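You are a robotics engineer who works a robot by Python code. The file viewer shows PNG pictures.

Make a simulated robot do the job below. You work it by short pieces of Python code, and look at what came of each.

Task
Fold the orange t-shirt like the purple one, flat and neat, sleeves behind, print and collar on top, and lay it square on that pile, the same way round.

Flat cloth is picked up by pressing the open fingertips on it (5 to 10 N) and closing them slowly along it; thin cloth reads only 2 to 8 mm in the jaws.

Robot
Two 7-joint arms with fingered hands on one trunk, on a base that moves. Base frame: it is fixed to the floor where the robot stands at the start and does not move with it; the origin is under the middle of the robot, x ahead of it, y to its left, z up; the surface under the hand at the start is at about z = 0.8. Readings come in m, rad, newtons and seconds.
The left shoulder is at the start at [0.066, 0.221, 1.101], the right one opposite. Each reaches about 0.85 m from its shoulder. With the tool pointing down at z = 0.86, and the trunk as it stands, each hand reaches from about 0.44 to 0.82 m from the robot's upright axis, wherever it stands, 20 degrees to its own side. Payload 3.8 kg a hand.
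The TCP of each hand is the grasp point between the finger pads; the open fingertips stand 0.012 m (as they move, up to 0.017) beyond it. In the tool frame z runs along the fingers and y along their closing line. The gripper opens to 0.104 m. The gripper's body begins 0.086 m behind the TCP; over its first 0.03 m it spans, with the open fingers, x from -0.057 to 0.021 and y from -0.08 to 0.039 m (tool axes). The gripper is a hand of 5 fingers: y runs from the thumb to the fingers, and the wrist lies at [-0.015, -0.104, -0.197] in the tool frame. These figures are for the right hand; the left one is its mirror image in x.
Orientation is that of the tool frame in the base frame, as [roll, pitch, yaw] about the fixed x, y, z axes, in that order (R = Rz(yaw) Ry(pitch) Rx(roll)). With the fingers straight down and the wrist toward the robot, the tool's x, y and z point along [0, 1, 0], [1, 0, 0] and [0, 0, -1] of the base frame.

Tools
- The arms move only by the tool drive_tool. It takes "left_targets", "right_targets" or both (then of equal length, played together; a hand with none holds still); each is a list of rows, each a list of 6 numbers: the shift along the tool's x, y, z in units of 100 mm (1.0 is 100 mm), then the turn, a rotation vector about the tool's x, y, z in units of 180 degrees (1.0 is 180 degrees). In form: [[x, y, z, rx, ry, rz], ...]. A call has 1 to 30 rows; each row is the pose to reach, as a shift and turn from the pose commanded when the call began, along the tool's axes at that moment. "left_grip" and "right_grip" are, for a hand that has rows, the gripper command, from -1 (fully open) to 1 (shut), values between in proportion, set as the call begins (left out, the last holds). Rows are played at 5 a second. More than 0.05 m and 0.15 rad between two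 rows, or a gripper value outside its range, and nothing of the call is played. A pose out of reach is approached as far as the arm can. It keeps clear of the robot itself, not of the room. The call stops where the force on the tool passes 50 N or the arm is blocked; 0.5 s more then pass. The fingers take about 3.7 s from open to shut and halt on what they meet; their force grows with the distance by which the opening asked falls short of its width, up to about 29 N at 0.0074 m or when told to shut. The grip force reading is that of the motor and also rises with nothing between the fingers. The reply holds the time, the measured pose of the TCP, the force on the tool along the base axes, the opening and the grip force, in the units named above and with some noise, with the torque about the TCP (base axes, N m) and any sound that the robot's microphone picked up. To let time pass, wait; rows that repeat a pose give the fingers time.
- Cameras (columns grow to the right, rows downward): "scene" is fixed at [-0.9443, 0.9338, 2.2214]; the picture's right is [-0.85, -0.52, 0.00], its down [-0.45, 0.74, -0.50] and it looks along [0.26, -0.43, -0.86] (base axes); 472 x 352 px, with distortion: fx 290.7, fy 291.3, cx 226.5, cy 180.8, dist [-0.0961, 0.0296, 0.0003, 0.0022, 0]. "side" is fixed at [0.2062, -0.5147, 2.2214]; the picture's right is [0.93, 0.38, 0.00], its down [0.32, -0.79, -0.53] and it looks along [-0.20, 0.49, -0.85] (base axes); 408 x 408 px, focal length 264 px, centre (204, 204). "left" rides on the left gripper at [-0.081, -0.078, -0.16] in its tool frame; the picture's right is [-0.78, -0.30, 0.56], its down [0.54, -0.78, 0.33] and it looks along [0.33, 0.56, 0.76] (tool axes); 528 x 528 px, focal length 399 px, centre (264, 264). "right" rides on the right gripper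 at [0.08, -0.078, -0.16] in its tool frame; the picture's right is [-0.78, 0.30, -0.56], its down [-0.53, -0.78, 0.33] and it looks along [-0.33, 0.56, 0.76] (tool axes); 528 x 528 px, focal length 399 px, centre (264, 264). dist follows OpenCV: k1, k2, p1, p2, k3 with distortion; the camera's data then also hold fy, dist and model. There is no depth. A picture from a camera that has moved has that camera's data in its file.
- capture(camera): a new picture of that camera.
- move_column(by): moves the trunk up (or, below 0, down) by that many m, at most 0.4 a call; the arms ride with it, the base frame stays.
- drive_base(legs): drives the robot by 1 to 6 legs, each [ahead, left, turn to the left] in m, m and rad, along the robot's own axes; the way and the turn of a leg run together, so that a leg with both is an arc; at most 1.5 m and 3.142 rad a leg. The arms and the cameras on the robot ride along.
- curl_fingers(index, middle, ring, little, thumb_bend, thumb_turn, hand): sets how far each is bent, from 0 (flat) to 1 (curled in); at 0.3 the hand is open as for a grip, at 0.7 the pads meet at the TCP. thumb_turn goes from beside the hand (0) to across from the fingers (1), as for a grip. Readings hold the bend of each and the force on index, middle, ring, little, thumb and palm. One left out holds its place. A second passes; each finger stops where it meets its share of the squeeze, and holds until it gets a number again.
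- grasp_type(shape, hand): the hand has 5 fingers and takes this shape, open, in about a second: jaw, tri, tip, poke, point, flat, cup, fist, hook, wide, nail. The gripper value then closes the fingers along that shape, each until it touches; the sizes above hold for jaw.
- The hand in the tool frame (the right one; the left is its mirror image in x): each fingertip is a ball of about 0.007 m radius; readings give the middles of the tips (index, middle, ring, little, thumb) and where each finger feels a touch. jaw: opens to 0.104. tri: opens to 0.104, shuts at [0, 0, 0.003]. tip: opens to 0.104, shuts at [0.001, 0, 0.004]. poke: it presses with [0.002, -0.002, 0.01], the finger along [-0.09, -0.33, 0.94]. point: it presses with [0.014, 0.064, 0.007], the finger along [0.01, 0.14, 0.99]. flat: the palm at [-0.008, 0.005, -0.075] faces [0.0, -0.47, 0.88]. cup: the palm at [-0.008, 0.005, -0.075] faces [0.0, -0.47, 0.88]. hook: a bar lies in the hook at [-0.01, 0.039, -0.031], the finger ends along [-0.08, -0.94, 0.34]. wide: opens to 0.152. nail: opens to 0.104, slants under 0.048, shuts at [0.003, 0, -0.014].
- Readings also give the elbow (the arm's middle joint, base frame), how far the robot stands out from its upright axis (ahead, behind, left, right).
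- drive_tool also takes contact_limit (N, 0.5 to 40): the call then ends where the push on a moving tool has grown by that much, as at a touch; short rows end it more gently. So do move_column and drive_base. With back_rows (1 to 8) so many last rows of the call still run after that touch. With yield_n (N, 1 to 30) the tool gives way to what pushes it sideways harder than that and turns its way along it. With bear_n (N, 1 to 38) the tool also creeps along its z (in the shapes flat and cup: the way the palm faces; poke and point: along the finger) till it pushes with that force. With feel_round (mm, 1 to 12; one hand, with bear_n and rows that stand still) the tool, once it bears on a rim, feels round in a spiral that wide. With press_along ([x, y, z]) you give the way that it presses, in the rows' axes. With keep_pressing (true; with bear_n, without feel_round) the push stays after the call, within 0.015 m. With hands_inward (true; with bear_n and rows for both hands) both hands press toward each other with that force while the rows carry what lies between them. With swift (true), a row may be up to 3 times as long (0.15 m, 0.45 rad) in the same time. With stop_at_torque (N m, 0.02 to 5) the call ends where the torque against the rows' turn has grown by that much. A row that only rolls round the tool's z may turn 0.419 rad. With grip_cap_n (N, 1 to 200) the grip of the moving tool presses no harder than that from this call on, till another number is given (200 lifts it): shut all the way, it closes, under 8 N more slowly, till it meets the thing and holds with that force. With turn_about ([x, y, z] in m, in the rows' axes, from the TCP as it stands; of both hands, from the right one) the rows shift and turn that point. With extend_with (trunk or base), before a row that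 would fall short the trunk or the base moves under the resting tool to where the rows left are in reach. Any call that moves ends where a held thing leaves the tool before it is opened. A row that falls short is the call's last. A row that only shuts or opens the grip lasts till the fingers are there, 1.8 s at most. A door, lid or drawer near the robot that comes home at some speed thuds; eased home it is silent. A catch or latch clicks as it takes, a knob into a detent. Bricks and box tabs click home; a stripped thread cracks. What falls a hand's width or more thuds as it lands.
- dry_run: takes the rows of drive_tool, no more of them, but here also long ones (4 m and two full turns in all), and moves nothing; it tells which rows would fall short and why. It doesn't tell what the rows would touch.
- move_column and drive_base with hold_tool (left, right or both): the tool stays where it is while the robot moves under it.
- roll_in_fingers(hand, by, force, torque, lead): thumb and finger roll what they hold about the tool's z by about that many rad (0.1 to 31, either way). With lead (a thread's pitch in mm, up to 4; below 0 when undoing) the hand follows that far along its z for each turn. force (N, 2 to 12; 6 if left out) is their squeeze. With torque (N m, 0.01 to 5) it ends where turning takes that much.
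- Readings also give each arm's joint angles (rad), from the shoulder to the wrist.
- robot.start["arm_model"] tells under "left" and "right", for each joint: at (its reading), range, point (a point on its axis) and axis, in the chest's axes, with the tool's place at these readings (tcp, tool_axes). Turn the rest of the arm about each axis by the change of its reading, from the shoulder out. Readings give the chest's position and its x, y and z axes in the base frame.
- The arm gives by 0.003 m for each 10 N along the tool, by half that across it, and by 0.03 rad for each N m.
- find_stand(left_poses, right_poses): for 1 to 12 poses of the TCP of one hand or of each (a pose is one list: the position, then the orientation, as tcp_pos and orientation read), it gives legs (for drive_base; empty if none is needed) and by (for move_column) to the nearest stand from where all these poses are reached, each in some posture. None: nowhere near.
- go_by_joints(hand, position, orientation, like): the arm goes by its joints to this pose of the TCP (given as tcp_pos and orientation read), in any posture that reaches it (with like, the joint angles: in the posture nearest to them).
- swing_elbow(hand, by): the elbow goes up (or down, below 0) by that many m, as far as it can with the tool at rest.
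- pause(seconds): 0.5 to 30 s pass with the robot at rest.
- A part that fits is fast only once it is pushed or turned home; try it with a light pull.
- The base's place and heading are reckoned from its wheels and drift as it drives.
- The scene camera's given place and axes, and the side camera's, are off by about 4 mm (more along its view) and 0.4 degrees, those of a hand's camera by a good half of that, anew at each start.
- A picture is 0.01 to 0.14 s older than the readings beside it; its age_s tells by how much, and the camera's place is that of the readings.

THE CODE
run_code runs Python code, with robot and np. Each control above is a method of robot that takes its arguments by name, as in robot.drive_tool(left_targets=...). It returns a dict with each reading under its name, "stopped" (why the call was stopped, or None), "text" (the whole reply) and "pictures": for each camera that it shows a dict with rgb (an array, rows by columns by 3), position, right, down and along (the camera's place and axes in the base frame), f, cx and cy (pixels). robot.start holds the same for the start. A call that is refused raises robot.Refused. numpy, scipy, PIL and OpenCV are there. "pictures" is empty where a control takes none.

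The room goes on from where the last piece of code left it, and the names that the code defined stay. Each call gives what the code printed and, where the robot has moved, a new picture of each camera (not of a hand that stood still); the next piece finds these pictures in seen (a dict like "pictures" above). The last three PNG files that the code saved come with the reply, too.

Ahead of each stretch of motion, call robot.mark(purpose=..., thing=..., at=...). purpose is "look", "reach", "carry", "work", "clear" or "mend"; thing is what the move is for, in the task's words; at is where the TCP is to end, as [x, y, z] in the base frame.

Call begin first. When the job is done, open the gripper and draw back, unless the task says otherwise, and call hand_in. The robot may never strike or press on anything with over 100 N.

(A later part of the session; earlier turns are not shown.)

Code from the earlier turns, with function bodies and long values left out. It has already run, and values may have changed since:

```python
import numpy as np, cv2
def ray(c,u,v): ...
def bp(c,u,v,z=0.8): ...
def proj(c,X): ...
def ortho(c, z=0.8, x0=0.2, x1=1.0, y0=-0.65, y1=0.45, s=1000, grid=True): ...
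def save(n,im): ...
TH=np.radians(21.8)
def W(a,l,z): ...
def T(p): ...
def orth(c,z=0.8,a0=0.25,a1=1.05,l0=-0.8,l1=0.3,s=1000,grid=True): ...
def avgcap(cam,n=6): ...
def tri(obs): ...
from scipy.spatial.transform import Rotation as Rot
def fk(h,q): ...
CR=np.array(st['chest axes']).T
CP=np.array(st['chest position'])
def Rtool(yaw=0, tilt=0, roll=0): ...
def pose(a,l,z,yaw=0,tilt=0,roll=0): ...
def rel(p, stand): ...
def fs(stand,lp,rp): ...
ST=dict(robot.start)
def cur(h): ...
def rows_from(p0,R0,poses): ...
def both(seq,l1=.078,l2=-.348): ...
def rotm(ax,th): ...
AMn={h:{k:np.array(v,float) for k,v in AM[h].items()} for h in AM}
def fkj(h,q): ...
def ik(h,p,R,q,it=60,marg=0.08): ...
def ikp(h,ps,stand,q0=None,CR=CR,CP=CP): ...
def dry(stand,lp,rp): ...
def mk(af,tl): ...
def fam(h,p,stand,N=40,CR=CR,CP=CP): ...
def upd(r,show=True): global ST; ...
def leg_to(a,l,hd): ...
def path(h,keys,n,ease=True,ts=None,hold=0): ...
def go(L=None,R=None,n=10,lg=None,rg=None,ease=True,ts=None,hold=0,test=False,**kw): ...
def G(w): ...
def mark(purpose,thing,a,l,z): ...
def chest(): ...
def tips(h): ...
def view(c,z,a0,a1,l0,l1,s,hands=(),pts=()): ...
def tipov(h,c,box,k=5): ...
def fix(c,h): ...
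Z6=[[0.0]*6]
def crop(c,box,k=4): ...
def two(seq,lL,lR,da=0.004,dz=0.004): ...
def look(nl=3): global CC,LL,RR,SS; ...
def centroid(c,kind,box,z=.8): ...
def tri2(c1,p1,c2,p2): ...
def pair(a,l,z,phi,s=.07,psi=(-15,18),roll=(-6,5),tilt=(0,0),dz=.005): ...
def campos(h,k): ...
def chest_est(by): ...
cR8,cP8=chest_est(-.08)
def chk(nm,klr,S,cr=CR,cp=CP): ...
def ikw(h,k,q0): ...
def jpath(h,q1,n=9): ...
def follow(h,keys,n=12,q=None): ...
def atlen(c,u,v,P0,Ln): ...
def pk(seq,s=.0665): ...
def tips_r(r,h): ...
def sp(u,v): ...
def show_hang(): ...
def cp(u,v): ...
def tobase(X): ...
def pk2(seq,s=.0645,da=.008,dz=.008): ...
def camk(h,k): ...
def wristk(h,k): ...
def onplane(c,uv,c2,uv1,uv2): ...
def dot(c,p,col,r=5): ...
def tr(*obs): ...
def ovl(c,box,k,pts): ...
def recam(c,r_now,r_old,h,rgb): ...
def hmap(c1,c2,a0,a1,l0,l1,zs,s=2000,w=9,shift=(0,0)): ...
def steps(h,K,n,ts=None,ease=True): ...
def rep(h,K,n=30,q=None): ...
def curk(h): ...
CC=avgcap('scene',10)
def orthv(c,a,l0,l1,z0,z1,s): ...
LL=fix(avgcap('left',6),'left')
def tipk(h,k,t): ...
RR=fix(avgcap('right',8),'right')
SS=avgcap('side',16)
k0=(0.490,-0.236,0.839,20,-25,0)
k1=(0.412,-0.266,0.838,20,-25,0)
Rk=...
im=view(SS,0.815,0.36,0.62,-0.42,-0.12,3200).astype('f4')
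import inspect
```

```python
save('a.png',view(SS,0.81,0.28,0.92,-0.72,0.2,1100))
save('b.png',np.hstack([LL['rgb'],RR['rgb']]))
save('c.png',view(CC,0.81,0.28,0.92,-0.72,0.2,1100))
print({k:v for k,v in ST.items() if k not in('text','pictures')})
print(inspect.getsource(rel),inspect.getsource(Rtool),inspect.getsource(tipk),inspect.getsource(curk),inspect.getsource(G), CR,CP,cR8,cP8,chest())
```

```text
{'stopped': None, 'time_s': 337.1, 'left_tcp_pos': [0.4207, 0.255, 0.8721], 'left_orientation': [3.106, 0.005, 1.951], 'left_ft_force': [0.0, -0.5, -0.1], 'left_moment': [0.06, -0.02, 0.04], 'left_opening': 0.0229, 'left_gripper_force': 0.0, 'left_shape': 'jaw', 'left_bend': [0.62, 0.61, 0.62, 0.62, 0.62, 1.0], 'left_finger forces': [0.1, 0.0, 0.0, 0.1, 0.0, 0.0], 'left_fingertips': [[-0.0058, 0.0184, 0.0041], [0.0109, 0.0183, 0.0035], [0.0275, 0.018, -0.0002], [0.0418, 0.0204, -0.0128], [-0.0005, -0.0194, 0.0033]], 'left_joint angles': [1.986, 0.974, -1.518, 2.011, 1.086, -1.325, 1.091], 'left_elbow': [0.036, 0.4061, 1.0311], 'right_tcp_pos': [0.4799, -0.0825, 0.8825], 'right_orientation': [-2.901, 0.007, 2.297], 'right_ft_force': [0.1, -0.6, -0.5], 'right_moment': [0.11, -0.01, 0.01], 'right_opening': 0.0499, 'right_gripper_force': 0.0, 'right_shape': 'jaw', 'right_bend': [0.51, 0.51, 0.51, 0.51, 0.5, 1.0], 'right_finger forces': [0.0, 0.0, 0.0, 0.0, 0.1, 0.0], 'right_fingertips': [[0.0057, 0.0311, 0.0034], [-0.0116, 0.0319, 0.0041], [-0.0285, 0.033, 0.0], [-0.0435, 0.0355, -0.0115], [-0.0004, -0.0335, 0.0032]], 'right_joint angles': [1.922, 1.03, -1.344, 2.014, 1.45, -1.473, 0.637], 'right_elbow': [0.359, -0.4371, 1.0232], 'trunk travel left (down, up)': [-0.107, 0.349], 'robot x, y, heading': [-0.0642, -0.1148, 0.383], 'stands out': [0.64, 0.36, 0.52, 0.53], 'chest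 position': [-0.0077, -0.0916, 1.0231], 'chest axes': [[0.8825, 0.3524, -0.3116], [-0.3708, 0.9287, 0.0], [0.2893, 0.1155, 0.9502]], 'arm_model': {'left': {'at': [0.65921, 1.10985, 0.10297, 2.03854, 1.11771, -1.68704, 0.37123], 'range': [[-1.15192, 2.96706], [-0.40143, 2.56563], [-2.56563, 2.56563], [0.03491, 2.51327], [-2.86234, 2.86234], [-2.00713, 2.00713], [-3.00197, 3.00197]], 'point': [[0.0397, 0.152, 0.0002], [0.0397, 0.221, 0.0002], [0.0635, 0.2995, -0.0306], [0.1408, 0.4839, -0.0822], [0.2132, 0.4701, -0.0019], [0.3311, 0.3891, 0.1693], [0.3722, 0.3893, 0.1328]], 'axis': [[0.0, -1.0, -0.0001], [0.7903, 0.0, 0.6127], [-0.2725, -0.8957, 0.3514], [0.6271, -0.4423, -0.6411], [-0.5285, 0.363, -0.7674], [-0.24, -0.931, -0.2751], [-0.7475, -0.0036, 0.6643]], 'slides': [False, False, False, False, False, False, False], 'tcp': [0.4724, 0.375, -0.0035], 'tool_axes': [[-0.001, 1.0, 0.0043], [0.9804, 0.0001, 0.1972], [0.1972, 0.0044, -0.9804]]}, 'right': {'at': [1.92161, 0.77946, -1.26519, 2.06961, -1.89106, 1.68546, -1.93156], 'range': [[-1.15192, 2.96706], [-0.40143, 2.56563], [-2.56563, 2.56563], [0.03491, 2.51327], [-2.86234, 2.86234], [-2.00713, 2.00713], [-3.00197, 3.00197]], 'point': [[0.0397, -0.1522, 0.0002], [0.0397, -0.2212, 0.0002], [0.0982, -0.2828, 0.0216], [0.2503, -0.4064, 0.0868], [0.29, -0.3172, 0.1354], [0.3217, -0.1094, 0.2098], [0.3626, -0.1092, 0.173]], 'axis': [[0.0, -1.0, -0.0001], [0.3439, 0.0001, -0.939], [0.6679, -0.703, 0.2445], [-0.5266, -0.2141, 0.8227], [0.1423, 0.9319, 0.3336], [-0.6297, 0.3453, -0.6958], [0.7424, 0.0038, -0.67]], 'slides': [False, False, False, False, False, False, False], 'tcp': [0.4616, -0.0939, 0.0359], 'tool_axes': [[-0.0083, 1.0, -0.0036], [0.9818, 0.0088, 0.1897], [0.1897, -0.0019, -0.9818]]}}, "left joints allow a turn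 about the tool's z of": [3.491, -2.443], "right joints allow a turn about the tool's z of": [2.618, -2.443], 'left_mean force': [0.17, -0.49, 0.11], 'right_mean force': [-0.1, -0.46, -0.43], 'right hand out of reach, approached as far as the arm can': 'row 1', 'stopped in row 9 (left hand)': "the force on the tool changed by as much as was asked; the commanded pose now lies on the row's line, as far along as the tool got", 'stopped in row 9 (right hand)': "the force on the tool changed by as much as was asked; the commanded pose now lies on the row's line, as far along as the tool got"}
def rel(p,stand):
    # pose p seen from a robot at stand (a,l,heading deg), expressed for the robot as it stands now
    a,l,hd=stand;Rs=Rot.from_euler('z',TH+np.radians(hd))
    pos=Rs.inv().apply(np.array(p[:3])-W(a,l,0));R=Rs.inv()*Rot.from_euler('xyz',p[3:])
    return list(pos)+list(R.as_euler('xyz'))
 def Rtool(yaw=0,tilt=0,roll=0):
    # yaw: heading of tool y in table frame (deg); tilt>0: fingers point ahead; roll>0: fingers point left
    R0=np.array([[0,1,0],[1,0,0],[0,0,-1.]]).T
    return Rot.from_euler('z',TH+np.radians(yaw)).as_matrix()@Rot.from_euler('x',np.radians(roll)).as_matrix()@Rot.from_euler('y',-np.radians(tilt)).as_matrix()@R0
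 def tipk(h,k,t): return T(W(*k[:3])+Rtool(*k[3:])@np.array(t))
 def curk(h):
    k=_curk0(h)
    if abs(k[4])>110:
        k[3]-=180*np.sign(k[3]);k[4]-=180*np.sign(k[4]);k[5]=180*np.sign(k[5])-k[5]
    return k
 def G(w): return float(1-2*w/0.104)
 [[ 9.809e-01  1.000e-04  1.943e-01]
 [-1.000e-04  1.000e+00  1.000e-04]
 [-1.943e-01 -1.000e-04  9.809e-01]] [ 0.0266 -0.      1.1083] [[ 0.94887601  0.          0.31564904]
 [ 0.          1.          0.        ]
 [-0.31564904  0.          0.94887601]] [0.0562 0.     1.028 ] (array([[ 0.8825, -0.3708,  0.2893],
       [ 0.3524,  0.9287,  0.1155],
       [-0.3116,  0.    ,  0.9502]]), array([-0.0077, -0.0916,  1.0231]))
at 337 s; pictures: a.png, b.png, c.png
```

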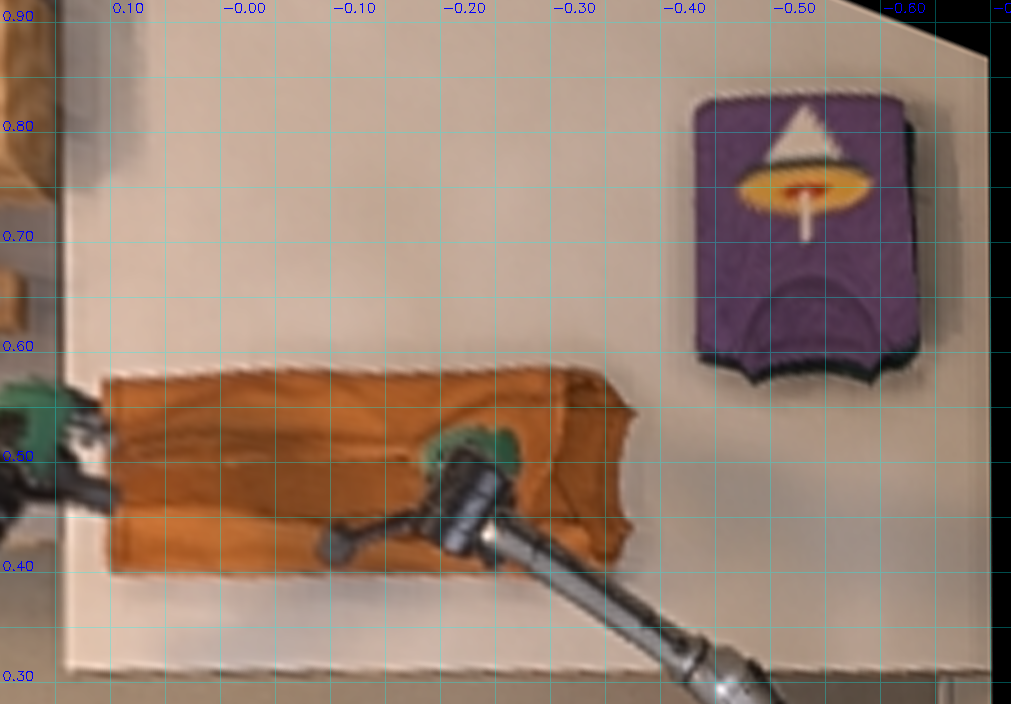

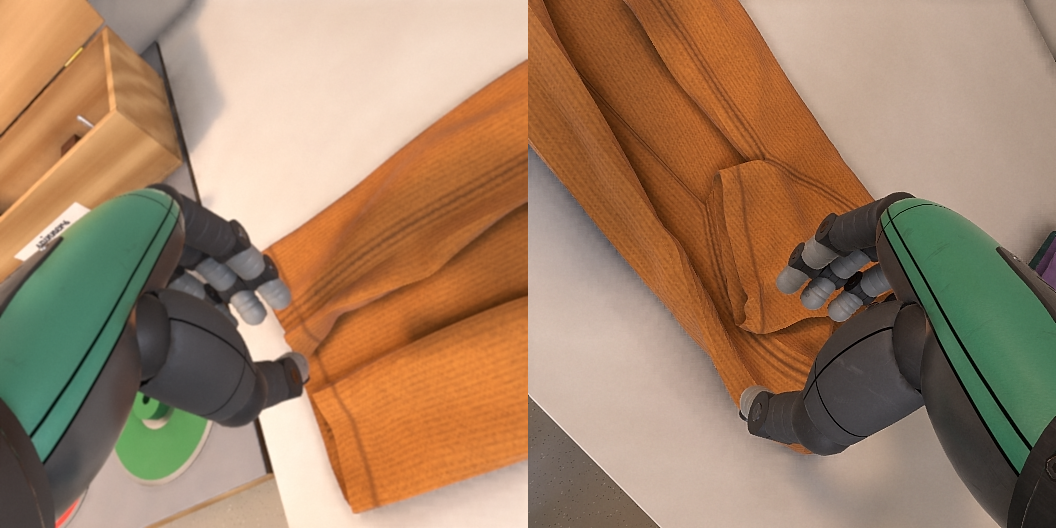

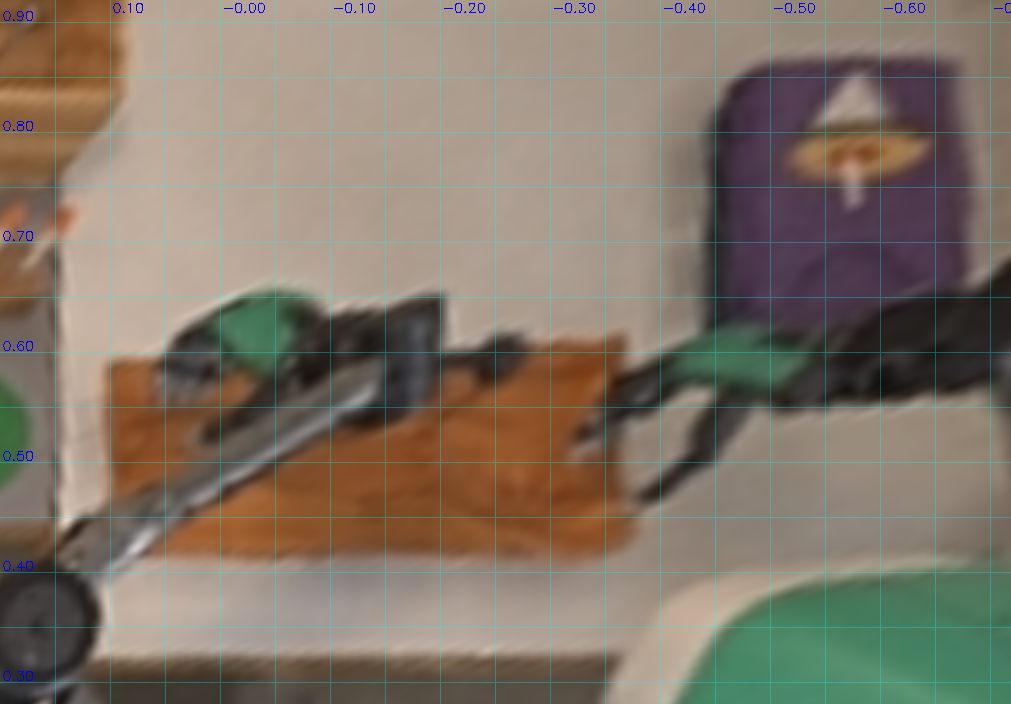

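```python
def chain(h,keys,stand,q0,cr=cR8,cp=cP8,sub=3):
    q=np.array(q0,float);out=[]
    K=np.array([list(k)+[0]*(6-len(k)) for k in keys],float)
    Rs=Rot.from_euler('z',TH+np.radians(stand[2]))
    for i in range(len(K)):
        seq=[K[i]] if i==0 else [K[i-1]+(K[i]-K[i-1])*s for s in np.arange(1,sub+1)/sub]
        for k in seq:
            p=rel(pose(*k),stand)
            q,e,pts=ik(h,cr.T@(np.array(p[:3])-cp),cr.T@Rot.from_euler('xyz',p[3:]).as_matrix(),q,it=80)
        lo,hi=AMn[h]['range'].T
        out.append(dict(e=e,q=q.copy(),m=min((q-lo).min(),(hi-q).min()),el=T(Rs.apply(cr@pts[3]+cp)+W(stand[0],stand[1],0)),wr=T(Rs.apply(cr@pts[5]+cp)+W(stand[0],stand[1],0))))
    return out
qL0=ST['left_joint angles'];qR0=ST['right_joint angles']
K4L=[(0.52,0.08,0.87,-40,0),(0.548,0.076,0.815,-90,0),(0.548,-0.11,0.96,-90,0),(0.548,-0.29,0.85,-90,-15)]
K4R=[(0.42,-0.1,0.88,50,0),(0.438,0.076,0.81,90,0),(0.438,-0.11,0.955,90,10),(0.438,-0.29,0.845,90,25)]
import time;t0=time.time()
res=[]
for a in(-0.1,-0.05,0.0,0.05):
  for l in(0.0,-0.08,-0.16,-0.24):
    for hd in(0,-15,-30):
        S=(a,l,hd)
        oL=chain('left',K4L,S,qL0);oR=chain('right',K4R,S,qR0)
        eL=max(o['e'] for o in oL[1:]);eR=max(o['e'] for o in oR[1:])
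        print(S,'L e%.3f q4min %.2f m%.2f | R e%.3f q4min %.2f q4max %.2f m%.2f elb l %.2f'%(eL,min(o['q'][3] for o in oL[1:]),min(o['m'] for o in oL[1:]),eR,min(o['q'][3] for o in oR[1:]),max(o['q'][3] for o in oR[1:]),min(o['m'] for o in oR[1:]),min(o['el'][1] for o in oR[1:])))
print(time.time()-t0)
```

```text
(-0.1, 0.0, 0) L e0.146 q4min 0.30 m0.08 | R e0.001 q4min 1.35 q4max 1.61 m0.44 elb l -0.48
(-0.1, 0.0, -15) L e0.041 q4min 0.30 m0.13 | R e0.000 q4min 1.03 q4max 1.29 m0.32 elb l -0.45
(-0.1, 0.0, -30) L e0.001 q4min 0.60 m0.56 | R e0.038 q4min 0.30 q4max 0.99 m0.08 elb l -0.36
(-0.1, -0.08, 0) L e0.080 q4min 0.30 m0.08 | R e0.001 q4min 1.27 q4max 1.59 m0.52 elb l -0.55
(-0.1, -0.08, -15) L e0.002 q4min 0.30 m0.23 | R e0.004 q4min 0.84 q4max 1.26 m0.08 elb l -0.53
(-0.1, -0.08, -30) L e0.000 q4min 1.07 m0.64 | R e0.096 q4min 0.71 q4max 1.08 m0.08 elb l -0.47
(-0.1, -0.16, 0) L e0.019 q4min 0.30 m0.08 | R e0.001 q4min 0.95 q4max 1.63 m0.24 elb l -0.61
(-0.1, -0.16, -15) L e0.001 q4min 0.91 m0.58 | R e0.055 q4min 0.99 q4max 1.33 m0.08 elb l -0.59
(-0.1, -0.16, -30) L e0.001 q4min 1.34 m0.54 | R e0.162 q4min 0.81 q4max 1.20 m0.08 elb l -0.53
(-0.1, -0.24, 0) L e0.001 q4min 0.56 m0.33 | R e0.031 q4min 0.79 q4max 1.67 m0.08 elb l -0.67
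(-0.1, -0.24, -15) L e0.001 q4min 1.07 m0.49 | R e0.125 q4min 0.94 q4max 1.36 m0.08 elb l -0.64
(-0.1, -0.24, -30) L e0.000 q4min 1.20 m0.43 | R e0.246 q4min 0.92 q4max 1.19 m0.08 elb l -0.58
(-0.05, 0.0, 0) L e0.148 q4min 0.30 m0.08 | R e0.001 q4min 1.58 q4max 1.83 m0.33 elb l -0.50
(-0.05, 0.0, -15) L e0.011 q4min 0.30 m0.08 | R e0.001 q4min 1.34 q4max 1.56 m0.45 elb l -0.48
(-0.05, 0.0, -30) L e0.000 q4min 1.00 m0.67 | R e0.008 q4min 0.93 q4max 1.21 m0.08 elb l -0.44
(-0.05, -0.08, 0) L e0.028 q4min 0.57 m0.08 | R e0.001 q4min 1.52 q4max 1.82 m0.43 elb l -0.57
(-0.05, -0.08, -15) L e0.000 q4min 0.91 m0.50 | R e0.001 q4min 1.16 q4max 1.53 m0.19 elb l -0.55
(-0.05, -0.08, -30) L e0.001 q4min 1.35 m0.67 | R e0.072 q4min 1.15 q4max 1.20 m0.08 elb l -0.52
(-0.05, -0.16, 0) L e0.001 q4min 0.72 m0.26 | R e0.001 q4min 1.24 q4max 1.86 m0.34 elb l -0.64
(-0.05, -0.16, -15) L e0.001 q4min 1.24 m0.64 | R e0.033 q4min 1.10 q4max 1.60 m0.08 elb l -0.62
(-0.05, -0.16, -30) L e0.000 q4min 1.58 m0.57 | R e0.144 q4min 1.06 q4max 1.25 m0.08 elb l -0.58
(-0.05, -0.24, 0) L e0.001 q4min 1.06 m0.52 | R e0.011 q4min 0.92 q4max 1.90 m0.08 elb l -0.69
(-0.05, -0.24, -15) L e0.001 q4min 1.36 m0.54 | R e0.116 q4min 1.14 q4max 1.62 m0.08 elb l -0.67
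(-0.05, -0.24, -30) L e0.000 q4min 1.45 m0.45 | R e0.230 q4min 1.08 q4max 1.28 m0.08 elb l -0.63
(0.0, 0.0, 0) L e0.055 q4min 0.80 m0.08 | R e0.001 q4min 1.78 q4max 2.03 m0.23 elb l -0.51
(0.0, 0.0, -15) L e0.001 q4min 0.75 m0.26 | R e0.001 q4min 1.58 q4max 1.79 m0.52 elb l -0.51
(0.0, 0.0, -30) L e0.001 q4min 1.26 m0.46 | R e0.001 q4min 1.27 q4max 1.49 m0.16 elb l -0.47
(0.0, -0.08, 0) L e0.002 q4min 0.68 m0.08 | R e0.001 q4min 1.72 q4max 2.02 m0.33 elb l -0.59
(0.0, -0.08, -15) L e0.001 q4min 1.21 m0.61 | R e0.001 q4min 1.42 q4max 1.76 m0.29 elb l -0.57
(0.0, -0.08, -30) L e0.001 q4min 1.56 m0.52 | R e0.035 q4min 1.33 q4max 1.47 m0.08 elb l -0.55
(0.0, -0.16, 0) L e0.000 q4min 1.10 m0.42 | R e0.001 q4min 1.45 q4max 2.06 m0.39 elb l -0.66
(0.0, -0.16, -15) L e0.001 q4min 1.49 m0.68 | R e0.015 q4min 1.22 q4max 1.83 m0.08 elb l -0.64
(0.0, -0.16, -30) L e0.000 q4min 1.78 m0.55 | R e0.114 q4min 1.34 q4max 1.53 m0.08 elb l -0.61
(0.0, -0.24, 0) L e0.001 q4min 1.36 m0.59 | R e0.001 q4min 1.08 q4max 2.10 m0.09 elb l -0.71
(0.0, -0.24, -15) L e0.000 q4min 1.60 m0.57 | R e0.101 q4min 1.21 q4max 1.85 m0.08 elb l -0.70
(0.0, -0.24, -30) L e0.000 q4min 1.66 m0.44 | R e0.197 q4min 1.19 q4max 1.56 m0.08 elb l -0.67
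(0.05, 0.0, 0) L e0.036 q4min 0.92 m0.08 | R e0.001 q4min 1.96 q4max 2.22 m0.16 elb l -0.51
(0.05, 0.0, -15) L e0.000 q4min 1.06 m0.36 | R e0.001 q4min 1.78 q4max 2.00 m0.44 elb l -0.52
(0.05, 0.0, -30) L e0.001 q4min 1.46 m0.27 | R e0.001 q4min 1.52 q4max 1.73 m0.26 elb l -0.49
(0.05, -0.08, 0) L e0.000 q4min 1.03 m0.21 | R e0.001 q4min 1.89 q4max 2.21 m0.23 elb l -0.59
(0.05, -0.08, -15) L e0.001 q4min 1.43 m0.46 | R e0.001 q4min 1.63 q4max 1.97 m0.34 elb l -0.59
(0.05, -0.08, -30) L e0.001 q4min 1.74 m0.34 | R e0.016 q4min 1.45 q4max 1.71 m0.08 elb l -0.57
(0.05, -0.16, 0) L e0.001 q4min 1.37 m0.51 | R e0.000 q4min 1.63 q4max 2.25 m0.27 elb l -0.67
(0.05, -0.16, -15) L e0.001 q4min 1.69 m0.54 | R e0.003 q4min 1.36 q4max 2.04 m0.08 elb l -0.66
(0.05, -0.16, -30) L e0.000 q4min 1.96 m0.34 | R e0.113 q4min 1.46 q4max 1.77 m0.08 elb l -0.64
(0.05, -0.24, 0) L e0.000 q4min 1.60 m0.64 | R e0.000 q4min 1.29 q4max 2.29 m0.13 elb l -0.73
(0.05, -0.24, -15) L e0.000 q4min 1.80 m0.55 | R e0.092 q4min 1.32 q4max 2.06 m0.08 elb l -0.72
(0.05, -0.24, -30) L e0.001 q4min 1.84 m0.13 | R e0.190 q4min 1.45 q4max 1.80 m0.08 elb l -0.70
2.699838399887085
at 337 s; pictures: none, as the robot has not moved
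```

```python
K5L=[(0.548,-0.29,0.87,-90,-15),(0.56,-0.32,0.82,-105,-7,-6),(0.56,-0.28,0.95,-105,-7,-6)]
K5R=[(0.438,-0.29,0.88,60,0),(0.42,-0.3,0.9,0,0),(0.42,-0.32,0.815,-72,-7,5),(0.42,-0.28,0.95,-72,-7,5)]
np.set_printoptions(linewidth=200,suppress=True)
for a in(-0.05,0.0,0.05):
  for l in(0.1,0.05,0.0,-0.05,-0.1):
    for hd in(-15,-25,-35,-45):
        S=(a,l,hd)
        oL=chain('left',K4L,S,qL0);oR=chain('right',K4R,S,qR0)
        e4=max(o['e'] for o in oL[1:]+oR[1:]);m4=min(o['m'] for o in oL[1:]+oR[1:])
        pL=chain('left',K5L,S,oL[-1]['q']);pR=chain('right',K5R,S,oR[-1]['q'])
        if max(pL[1]['e'],pR[2]['e'])<0.002: print(S,'op4 e%.3f m%.2f'%(e4,m4),'| L',pL[1]['q'].round(2),'m%.2f'%pL[1]['m'],'| R',pR[2]['q'].round(2),'m%.2f'%pR[2]['m'],pR[2]['el'].round(2))
```

```text
(-0.05, 0.05, -45) op4 e0.072 m0.08 | L [ 1.89  0.5  -1.52  0.83  1.96 -1.28 -0.75] m0.73 | R [ 2.64 -0.25 -2.48  1.41  2.08 -0.86  1.78] m0.08 [ 0.08 -0.27  1.19]
(-0.05, 0.0, -35) op4 e0.035 m0.08 | L [ 1.89  0.32 -1.53  0.76  1.99 -1.3  -0.81] m0.70 | R [ 2.19  0.27 -1.88  1.65  1.33 -1.48  2.06] m0.53 [ 0.1  -0.44  1.09]
(-0.05, 0.0, -45) op4 e0.106 m0.08 | L [ 1.9   0.71 -1.55  1.1   1.97 -1.25 -0.69] m0.76 | R [ 2.68 -0.32 -2.42  1.44  2.1  -0.89  1.86] m0.08 [ 0.08 -0.29  1.19]
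(-0.05, -0.05, -25) op4 e0.012 m0.08 | L [ 1.9   0.13 -1.54  0.64  2.02 -1.35 -0.91] m0.54 | R [ 2.09  0.45 -1.76  1.84  1.24 -1.67  2.22] m0.34 [ 0.14 -0.5   1.06]
(-0.05, -0.05, -35) op4 e0.079 m0.08 | L [ 1.9   0.54 -1.56  1.04  2.   -1.27 -0.76] m0.74 | R [ 2.45  0.05 -2.12  1.65  1.62 -1.26  2.18] m0.45 [ 0.12 -0.42  1.16]
(-0.05, -0.05, -45) op4 e0.135 m0.08 | L [ 1.9   0.89 -1.56  1.29  1.98 -1.24 -0.68] m0.77 | R [ 2.63 -0.32 -2.27  1.45  1.97 -1.02  1.99] m0.08 [ 0.09 -0.34  1.18]
(-0.05, -0.1, -15) op4 e0.001 m0.12 | L [ 1.9  -0.11 -1.53  0.39  2.04 -1.43 -1.07] m0.29 | R [ 1.86  0.59 -1.52  1.99  1.12 -1.93  2.32] m0.08 [ 0.2  -0.54  1.01]
(-0.05, -0.1, -25) op4 e0.045 m0.08 | L [ 1.9   0.37 -1.56  0.95  2.03 -1.31 -0.84] m0.70 | R [ 2.08  0.32 -1.74  1.81  1.28 -1.71  2.31] m0.30 [ 0.17 -0.52  1.07]
(-0.05, -0.1, -35) op4 e0.121 m0.08 | L [ 1.91  0.72 -1.57  1.24  2.01 -1.26 -0.75] m0.75 | R [ 2.8  -0.32 -2.38  1.62  2.13 -0.94  2.11] m0.08 [ 0.11 -0.35  1.22]
(-0.05, -0.1, -45) op4 e0.169 m0.08 | L [ 2.18  1.03 -1.94  1.44  2.16 -1.13 -0.76] m0.63 | R [ 2.51 -0.32 -2.09  1.43  1.8  -1.2   2.11] m0.08 [ 0.1  -0.4   1.16]
(0.0, 0.1, -45) op4 e0.019 m0.08 | L [ 1.86  0.38 -1.46  0.83  1.87 -1.25 -0.62] m0.76 | R [ 2.03  0.35 -1.72  1.61  1.17 -1.48  1.79] m0.53 [ 0.06 -0.37  1.05]
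(0.0, 0.05, -35) op4 e0.001 m0.18 | L [ 1.88  0.23 -1.49  0.8   1.91 -1.26 -0.68] m0.63 | R [ 1.83  0.55 -1.48  1.86  1.01 -1.74  1.91] m0.26 [ 0.09 -0.44  1.  ]
(0.0, 0.05, -45) op4 e0.030 m0.08 | L [ 1.88  0.6  -1.51  1.13  1.89 -1.21 -0.55] m0.80 | R [ 2.22  0.23 -1.9   1.67  1.34 -1.38  1.96] m0.62 [ 0.08 -0.4   1.1 ]
(0.0, 0.0, -25) op4 e0.001 m0.29 | L [ 1.89  0.06 -1.52  0.72  1.97 -1.28 -0.77] m0.46 | R [ 1.74  0.7  -1.39  2.05  1.   -1.89  2.07] m0.11 [ 0.14 -0.49  0.98]
(0.0, 0.0, -35) op4 e0.007 m0.08 | L [ 1.89  0.45 -1.53  1.1   1.93 -1.22 -0.61] m0.79 | R [ 2.1   0.43 -1.76  1.88  1.22 -1.61  2.12] m0.40 [ 0.12 -0.47  1.07]
(0.0, 0.0, -45) op4 e0.075 m0.08 | L [ 1.9   0.79 -1.56  1.35  1.92 -1.18 -0.52] m0.83 | R [ 2.53 -0.   -2.16  1.7   1.65 -1.13  2.09] m0.40 [ 0.1  -0.38  1.18]
(0.0, -0.05, -15) op4 e0.001 m0.38 | L [ 1.89 -0.12 -1.52  0.6   2.   -1.33 -0.87] m0.29 | R [ 1.83  0.84 -1.49  2.21  1.11 -1.93  2.3 ] m0.08 [ 0.19 -0.54  1.  ]
(0.0, -0.05, -25) op4 e0.001 m0.13 | L [ 1.9   0.29 -1.56  1.04  1.98 -1.24 -0.69] m0.69 | R [ 1.79  0.57 -1.46  2.05  1.05 -1.93  2.21] m0.08 [ 0.17 -0.52  0.99]
(0.0, -0.05, -35) op4 e0.040 m0.08 | L [ 1.91  0.63 -1.57  1.31  1.95 -1.19 -0.58] m0.81 | R [ 2.08  0.31 -1.73  1.88  1.24 -1.67  2.22] m0.34 [ 0.15 -0.5   1.07]
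(0.0, -0.05, -45) op4 e0.119 m0.08 | L [ 2.    0.96 -1.69  1.52  1.99 -1.13 -0.54] m0.87 | R [ 2.82 -0.3  -2.32  1.7   2.05 -0.88  2.07] m0.10 [ 0.11 -0.32  1.22]
(0.0, -0.1, -15) op4 e0.001 m0.22 | L [ 1.9   0.13 -1.56  0.95  2.01 -1.28 -0.79] m0.53 | R [ 1.92  0.68 -1.58  2.18  1.2  -1.93  2.45] m0.08 [ 0.23 -0.56  1.02]
(0.0, -0.1, -25) op4 e0.023 m0.08 | L [ 1.92  0.48 -1.58  1.25  1.99 -1.22 -0.67] m0.79 | R [ 1.99  0.42 -1.64  2.02  1.22 -1.84  2.39] m0.17 [ 0.2  -0.54  1.04]
(0.0, -0.1, -35) op4 e0.101 m0.08 | L [ 1.92  0.8  -1.58  1.48  1.96 -1.19 -0.59] m0.82 | R [ 2.41  0.08 -1.98  1.85  1.55 -1.41  2.37] m0.49 [ 0.16 -0.48  1.15]
(0.0, -0.1, -45) op4 e0.146 m0.08 | L [ 1.81  1.12 -1.44  1.66  1.89 -1.22 -0.53] m0.78 | R [ 2.77 -0.32 -2.18  1.68  1.98 -1.    2.18] m0.08 [ 0.12 -0.37  1.21]
(0.05, 0.1, -35) op4 e0.001 m0.21 | L [ 1.84  0.06 -1.39  0.72  1.77 -1.26 -0.59] m0.46 | R [ 1.78  0.79 -1.43  2.01  0.99 -1.72  1.82] m0.29 [ 0.08 -0.42  0.99]
(0.05, 0.1, -45) op4 e0.001 m0.11 | L [ 1.79  0.45 -1.36  1.1   1.72 -1.24 -0.42] m0.77 | R [ 1.87  0.51 -1.53  1.84  1.03 -1.64  1.79] m0.37 [ 0.07 -0.4   1.01]
(0.05, 0.05, -25) op4 e0.001 m0.31 | L [ 1.86 -0.08 -1.44  0.69  1.85 -1.27 -0.66] m0.33 | R [ 1.66  0.95 -1.31  2.23  0.99 -1.86  1.98] m0.14 [ 0.12 -0.47  0.98]
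(0.05, 0.05, -35) op4 e0.001 m0.21 | L [ 1.83  0.31 -1.42  1.09  1.78 -1.23 -0.47] m0.71 | R [ 1.76  0.68 -1.42  2.06  0.99 -1.81  1.95] m0.20 [ 0.11 -0.46  0.99]
(0.05, 0.05, -45) op4 e0.001 m0.08 | L [ 1.83  0.65 -1.45  1.35  1.78 -1.19 -0.37] m0.82 | R [ 2.11  0.41 -1.77  1.89  1.21 -1.52  2.  ] m0.48 [ 0.09 -0.43  1.07]
(0.05, 0.0, -15) op4 e0.001 m0.36 | L [ 1.88 -0.22 -1.5   0.63  1.93 -1.28 -0.75] m0.18 | R [ 1.69  1.11 -1.34  2.4   1.07 -1.93  2.19] m0.08 [ 0.17 -0.52  0.99]
(0.05, 0.0, -25) op4 e0.001 m0.31 | L [ 1.86  0.18 -1.48  1.05  1.86 -1.22 -0.55] m0.58 | R [ 1.72  0.82 -1.38  2.25  1.03 -1.93  2.14] m0.08 [ 0.16 -0.51  0.98]
(0.05, 0.0, -35) op4 e0.001 m0.15 | L [ 1.86  0.51 -1.49  1.33  1.83 -1.19 -0.42] m0.82 | R [ 1.76  0.56 -1.43  2.09  1.01 -1.89  2.07] m0.12 [ 0.14 -0.49  0.99]
(0.05, 0.0, -45) op4 e0.033 m0.08 | L [ 1.89  0.83 -1.55  1.55  1.85 -1.14 -0.35] m0.87 | R [ 2.09  0.31 -1.73  1.92  1.21 -1.6   2.11] m0.40 [ 0.12 -0.47  1.07]
(0.05, -0.05, -15) op4 e0.001 m0.44 | L [ 1.89  0.04 -1.53  1.    1.94 -1.23 -0.64] m0.44 | R [ 1.89  0.94 -1.55  2.4   1.17 -1.93  2.4 ] m0.08 [ 0.22 -0.55  1.02]
(0.05, -0.05, -25) op4 e0.001 m0.21 | L [ 1.89  0.37 -1.53  1.29  1.9  -1.19 -0.51] m0.77 | R [ 1.85  0.67 -1.52  2.24  1.13 -1.93  2.32] m0.08 [ 0.2  -0.54  1.01]
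(0.05, -0.05, -35) op4 e0.019 m0.08 | L [ 1.9   0.69 -1.55  1.53  1.88 -1.15 -0.42] m0.86 | R [ 1.98  0.43 -1.63  2.08  1.18 -1.79  2.28] m0.21 [ 0.17 -0.52  1.04]
(0.05, -0.05, -45) op4 e0.086 m0.08 | L [ 1.82  1.   -1.46  1.72  1.81 -1.17 -0.35] m0.80 | R [ 2.49  0.07 -2.01  1.92  1.55 -1.28  2.28] m0.47 [ 0.14 -0.44  1.17]
(0.05, -0.1, -15) op4 e0.001 m0.28 | L [ 1.91  0.23 -1.57  1.24  1.97 -1.2  -0.61] m0.64 | R [ 1.99  0.74 -1.64  2.36  1.27 -1.93  2.58] m0.08 [ 0.26 -0.57  1.04]
(0.05, -0.1, -25) op4 e0.006 m0.08 | L [ 1.92  0.55 -1.58  1.48  1.93 -1.16 -0.5 ] m0.85 | R [ 1.93  0.51 -1.58  2.21  1.22 -1.93  2.48] m0.08 [ 0.24 -0.56  1.03]
(0.05, -0.1, -35) op4 e0.079 m0.08 | L [ 1.98  0.85 -1.66  1.69  1.94 -1.1  -0.44] m0.83 | R [ 2.33  0.22 -1.88  2.05  1.46 -1.54  2.47] m0.46 [ 0.2  -0.52  1.13]
(0.05, -0.1, -45) op4 e0.134 m0.08 | L [ 1.38  1.09 -0.93  1.85  1.67 -1.35 -0.35] m0.66 | R [ 2.84 -0.22 -2.14  1.9   1.91 -0.99  2.3 ] m0.13 [ 0.15 -0.38  1.23]
at 337 s; pictures: none, as the robot has not moved
```

```python
S=(0.005,0.01,-29)
oL=chain('left',K4L,S,qL0);oR=chain('right',K4R,S,qR0)
for o in oL+oR+chain('left',K5L,S,oL[-1]['q'])+chain('right',K5R,S,oR[-1]['q']): print(round(o['e'],4),o['q'].round(2),o['el'].round(2),o['wr'].round(2))
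leg=leg_to(*S);print(leg)
mark('reach','hem of the orange t-shirt',0.548,0.076,0.82)
r=upd(robot.drive_base(legs=[leg]))
print(r['stopped'] if r else None, ST['robot x, y, heading'],curk('left'),curk('right'))
look()
save('a.png',view(SS,0.81,0.28,0.92,-0.72,0.2,1100))
```

```text
0.0098 [ 1.98  1.84 -1.45  2.43  1.47 -1.14  0.44] [0.29 0.43 1.01] [0.46 0.16 1.07]
0.0002 [ 1.94  1.69 -1.63  2.07  2.01 -1.08 -0.8 ] [0.33 0.42 1.01] [0.56 0.18 1.01]
0.0004 [ 2.14  1.06 -1.46  1.83  1.94 -1.23 -0.27] [0.45 0.29 1.06] [ 0.56 -0.01  1.16]
0.0001 [ 2.03  0.32 -1.63  1.2   1.78 -1.22 -0.2 ] [0.47 0.08 1.05] [ 0.56 -0.24  1.07]
0.0009 [ 1.86  0.45 -1.36  1.98  1.52 -1.13  0.17] [ 0.17 -0.45  1.01] [ 0.36 -0.19  1.08]
0.0008 [ 1.72 -0.17 -1.44  1.4   1.72 -1.14 -0.58] [ 0.26 -0.3   0.97] [ 0.45 -0.03  1.01]
0.0004 [ 1.78  0.28 -1.1   1.54  2.04 -1.43 -0.78] [ 0.2  -0.42  1.  ] [ 0.45 -0.25  1.13]
0.0007 [ 1.47  0.56 -0.99  1.3   2.21 -1.6  -1.35] [ 0.13 -0.47  0.92] [ 0.45 -0.47  0.98]
0.0006 [ 2.06  0.32 -1.62  1.19  1.79 -1.26 -0.2 ] [0.47 0.08 1.06] [ 0.56 -0.24  1.09]
0.0008 [ 1.88  0.19 -1.52  0.87  1.94 -1.25 -0.68] [0.46 0.04 1.02] [ 0.62 -0.25  1.03]
0.0002 [ 2.08  0.29 -1.45  0.95  2.   -1.45 -0.6 ] [0.47 0.07 1.07] [ 0.62 -0.21  1.16]
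0.0006 [ 1.7   0.72 -1.15  1.71  1.83 -1.34 -0.6 ] [ 0.1  -0.49  0.98] [ 0.4  -0.39  1.08]
0.0009 [ 1.85  0.88 -1.28  2.12  1.25 -1.33  0.75] [ 0.06 -0.51  1.02] [ 0.32 -0.32  1.1 ]
0.0002 [ 1.76  0.63 -1.42  2.    1.   -1.86  2.03] [ 0.13 -0.48  0.99] [ 0.36 -0.25  1.02]
0.0001 [ 2.19  0.51 -1.47  1.9   1.4  -1.93  2.08] [ 0.15 -0.46  1.1 ] [ 0.36 -0.21  1.16]
[0.08162755101731933, 0.11780970858754129, -0.5086637061435917]
t 339.2 stopped None
  left tcp [ 0.601  -0.1272  0.8718] F [-0.2, -0.4, -0.2] open 0.0229 gf 0.1 elb [0.47 0.26 1.03] q [ 1.99  0.97 -1.52  2.01  1.09 -1.33  1.09] ff [0.0, 0.0, 0.1, 0.0, 0.0, 0.1]
  right tcp [ 0.3785 -0.3882  0.8824] F [-0.2, -0.2, -0.2] open 0.0499 gf 0.0 elb [ 0.03 -0.52  1.02] q [ 1.92  1.03 -1.34  2.01  1.45 -1.47  0.64] ff [0.1, 0.0, 0.1, 0.0, 0.0, 0.0]
  base [0.008 0.011] -28.7 chest [ 0.061 -0.019  1.023]
None [0.0032, 0.0126, -0.12] [  0.60104323  -0.12720509   0.8718     -28.60652815   1.69553416  -0.2864789 ] [  0.37849379  -0.38822393   0.8824      -8.83948421 -13.89953519  -0.2864789 ]
at 339 s; pictures: scene, right, left, side, a.png
```

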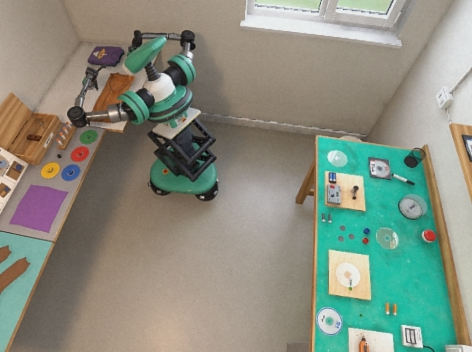

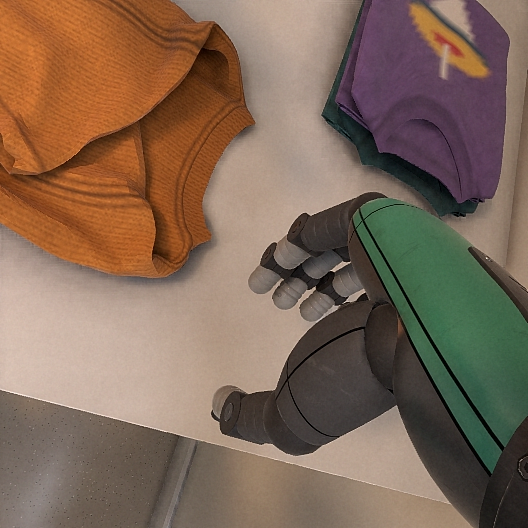

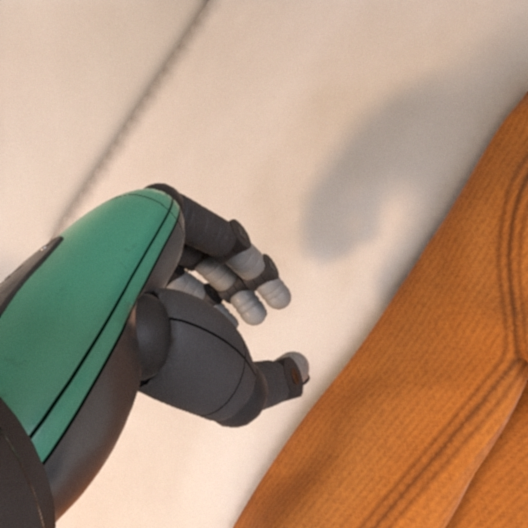

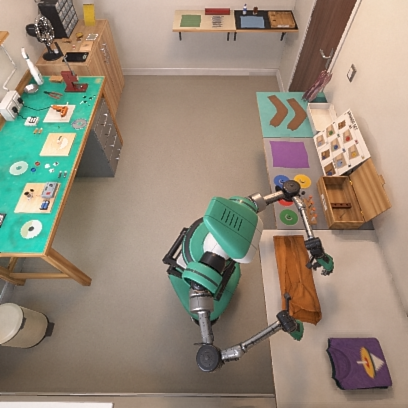

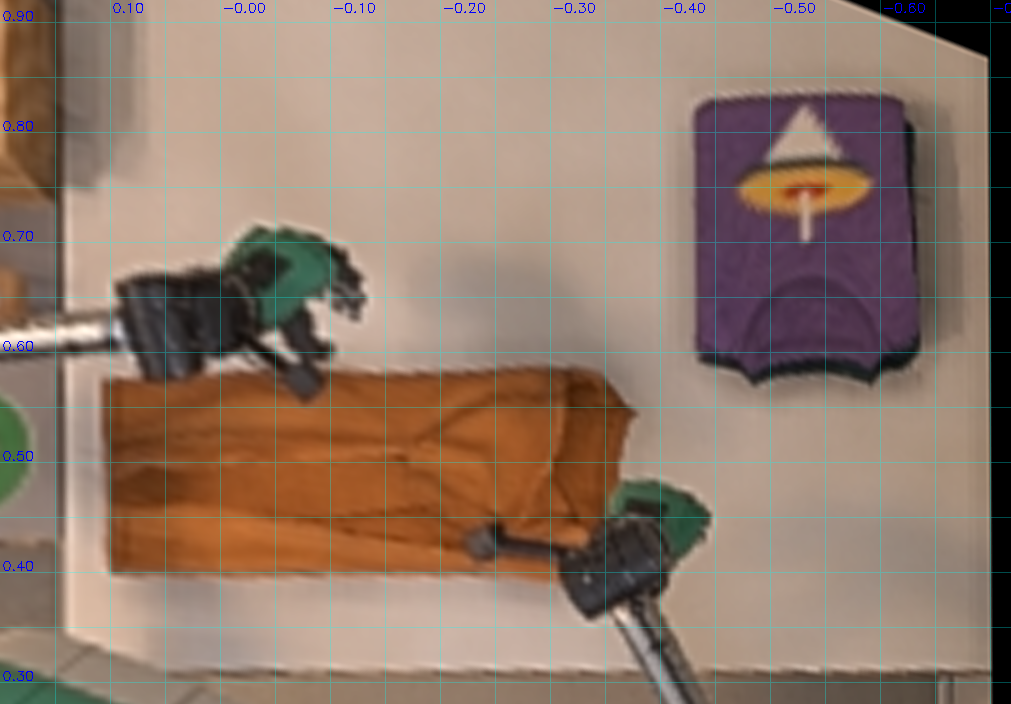

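```python
R_sh=RR;S_strip=SS
save('b.png',view(R_sh,0.805,0.34,0.66,-0.66,-0.22,2000))
KL=[(0.565,0.0,0.885,-62,0,0),(0.548,0.072,0.858,-90,0,0)]
KR=[(0.41,-0.17,0.90,42,-5,0),(0.436,0.072,0.853,90,0,0)]
rep('left',KL);rep('right',KR);print(steps('left',KL,22),steps('right',KR,22))
go(KL,KR,n=22,lg=G(.04),rg=G(.04),test=True)
```

```text
left [ 1.95  1.67 -1.49  2.08  2.04 -1.19 -0.72] 0.0002 elb [0.34 0.41 1.01] wr [0.56 0.18 1.06] cam [0.47 0.15 1.02]
right [ 1.78 -0.16 -1.36  1.44  1.74 -1.21 -0.52] 0.0003 elb [ 0.27 -0.3   0.99] wr [ 0.45 -0.03  1.05] cam [ 0.36 -0.01  1.01]
(np.float64(0.016), 0.082) (np.float64(0.036), 0.134)
DRY: every row is in reach
at 339 s; pictures: scene, side, b.png
```

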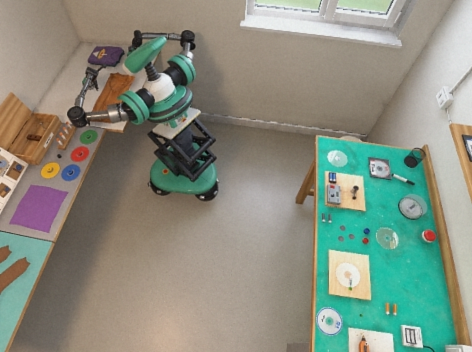

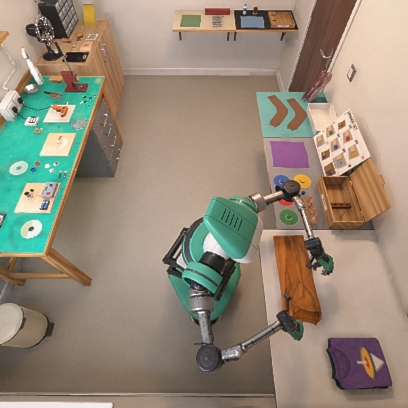

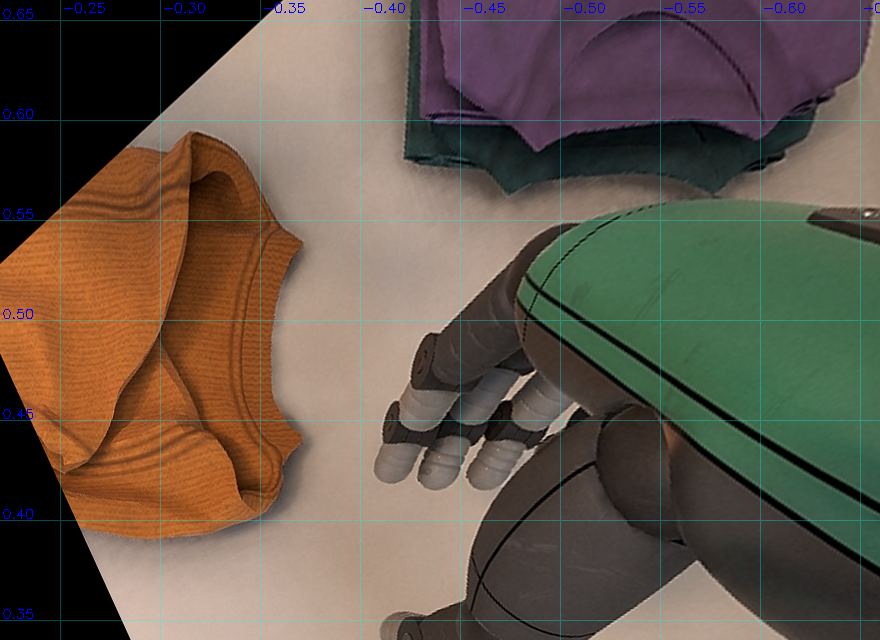

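```python
mark('reach','hem corners of the orange t-shirt',0.548,0.076,0.82)
go(KL,KR,n=22,lg=G(.04),rg=G(.04))
look()
save('a.png',np.hstack([view(LL,0.812,0.36,0.64,-0.08,0.16,2200,hands=('left','right')),view(RR,0.807,0.36,0.64,-0.08,0.16,2200,hands=('left','right'))]))
print(tips('left'),tips('right'))
```

```text
t 344.2 stopped None
  left tcp [0.547  0.0729 0.8579] F [-0.5, -0.4, -0.4] open 0.0387 gf 0.0 elb [0.34 0.42 1.01] q [ 1.9   1.68 -1.45  2.08  2.05 -1.18 -0.72] ff [0.0, 0.1, 0.0, 0.0, 0.0, 0.0]
  right tcp [0.4349 0.0718 0.8523] F [-0.2, -0.2, -0.4] open 0.0394 gf 0.0 elb [ 0.27 -0.31  1.02] q [ 1.89 -0.14 -1.46  1.44  1.89 -1.12 -0.55] ff [0.0, 0.1, 0.0, 0.0, 0.0, 0.0]
  base [0.008 0.01 ] -28.7 chest [ 0.061 -0.019  1.022]
[[0.54054984 0.04577597 0.85408459]
 [0.55765044 0.0456492  0.85371916]
 [0.57424107 0.04514006 0.85805412]
 [0.58901316 0.04346381 0.87078972]
 [0.54713126 0.10126808 0.8544982 ]] [[0.42910536 0.09863075 0.84907123]
 [0.44560027 0.09906684 0.84818938]
 [0.46231773 0.10019576 0.85210757]
 [0.47697511 0.10160743 0.86413664]
 [0.43531967 0.04424382 0.84895409]]
at 344 s; pictures: scene, right, left, side, a.png
```

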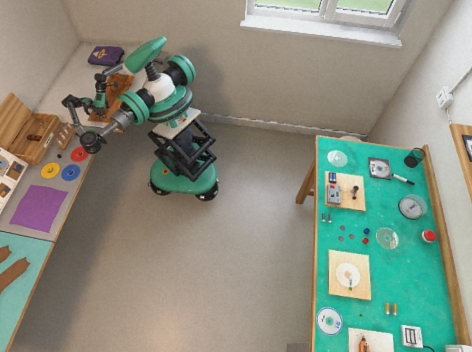

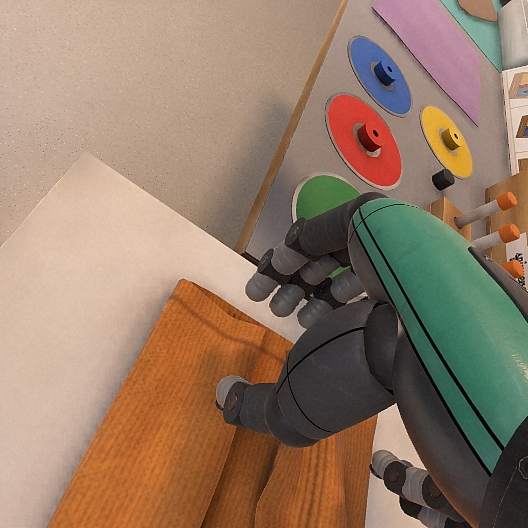

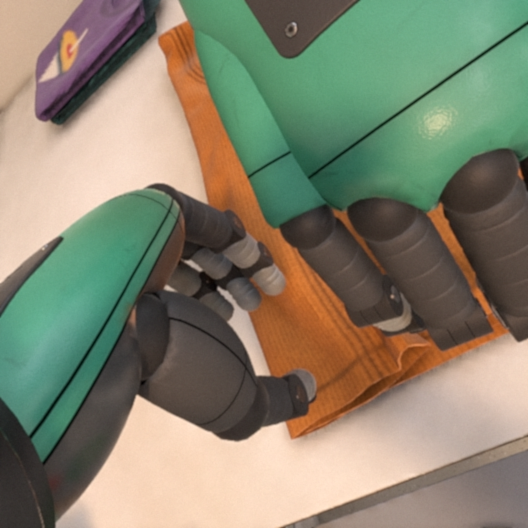

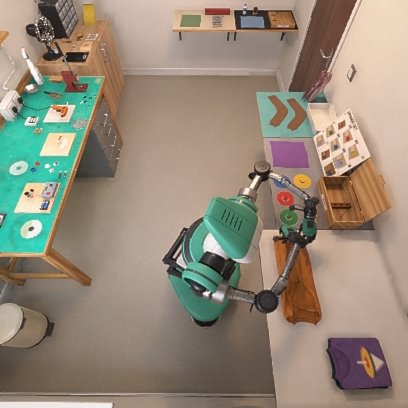

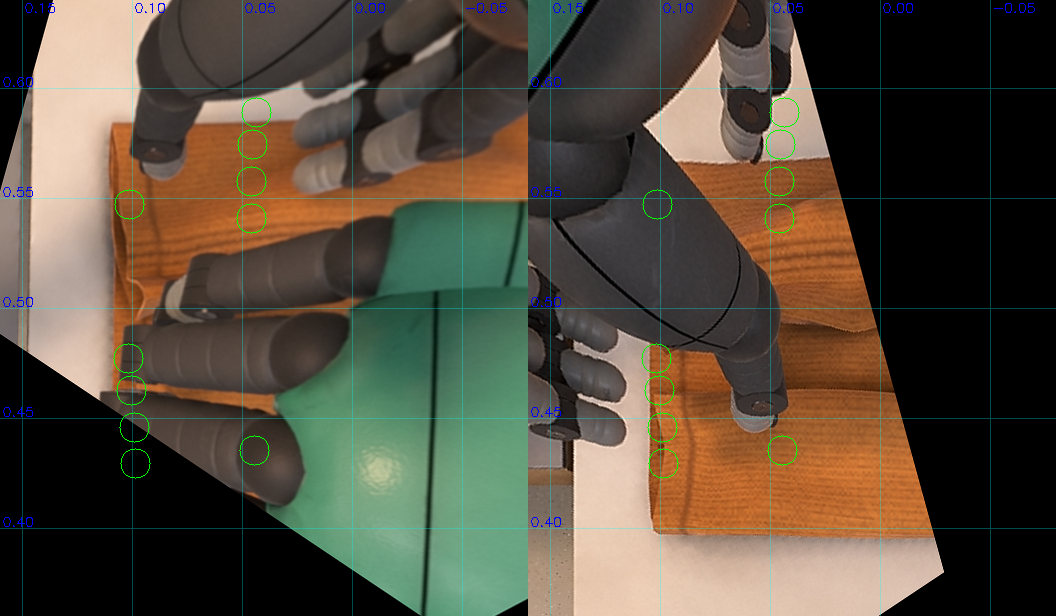

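```python
mark('reach','hem corners of the orange t-shirt',0.548,0.076,0.816)
go([(0.549,0.0765,0.825,-90,0,0)],[(0.433,0.0705,0.819,90,0,0)],n=5)
upd(robot.drive_tool(left_targets=Z6*5,right_targets=Z6*5,bear_n=7))
upd(robot.drive_tool(left_targets=Z6*8,right_targets=Z6*8,left_grip=1,right_grip=1,bear_n=7))
look()
save('a.png',np.hstack([LL['rgb'],RR['rgb']]))
```

```text
t 345.4 stopped None
  left tcp [0.5487 0.0762 0.8248] F [-0.4, -0.2, -0.1] open 0.0387 gf 0.1 elb [0.33 0.42 1.01] q [ 1.85  1.69 -1.5   2.09  2.03 -1.11 -0.77] ff [0.1, 0.0, 0.0, 0.1, 0.0, 0.0]
  right tcp [0.4334 0.0703 0.8188] F [-0.6, 0.0, -0.2] open 0.0394 gf 0.0 elb [ 0.27 -0.31  1.01] q [ 1.89 -0.12 -1.56  1.47  1.9  -1.02 -0.57] ff [0.1, 0.1, 0.1, 0.0, 0.1, 0.0]
  base [0.007 0.01 ] -28.7 chest [ 0.061 -0.019  1.022]
t 346.8 stopped None
  left tcp [0.5487 0.0759 0.8135] F [-0.5, -0.1, 4.4] open 0.0394 gf 0.2 elb [0.34 0.42 1.01] q [ 1.83  1.69 -1.51  2.08  2.01 -1.08 -0.78] ff [0.1, 0.1, 0.0, 0.0, 0.0, 0.1]
  right tcp [0.4332 0.0708 0.811 ] F [0.0, -0.5, 8.0] open 0.04 gf 0.0 elb [ 0.27 -0.31  1.01] q [ 1.87 -0.12 -1.56  1.47  1.89 -1.01 -0.58] ff [0.1, 0.0, 0.0, 0.0, 0.1, 0.0]
  base [0.007 0.01 ] -28.7 chest [ 0.059 -0.019  1.022]
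t 350.6 stopped None
  left tcp [0.5485 0.0754 0.8138] F [0.5, -0.9, 7.2] open 0.0 gf 29.2 elb [0.34 0.42 1.01] q [ 1.83  1.69 -1.51  2.09  2.01 -1.08 -0.78] ff [0.1, 0.1, 0.0, 0.0, 0.1, 0.0]
  right tcp [0.4341 0.0709 0.8121] F [0.1, -0.2, 6.8] open 0.0 gf 28.7 elb [ 0.27 -0.31  1.01] q [ 1.88 -0.13 -1.56  1.47  1.88 -1.02 -0.57] ff [0.0, 0.0, 0.1, 0.0, 0.0, 0.0]
  base [0.008 0.01 ] -28.7 chest [ 0.06  -0.019  1.022]
at 351 s; pictures: scene, right, left, side, a.png
```

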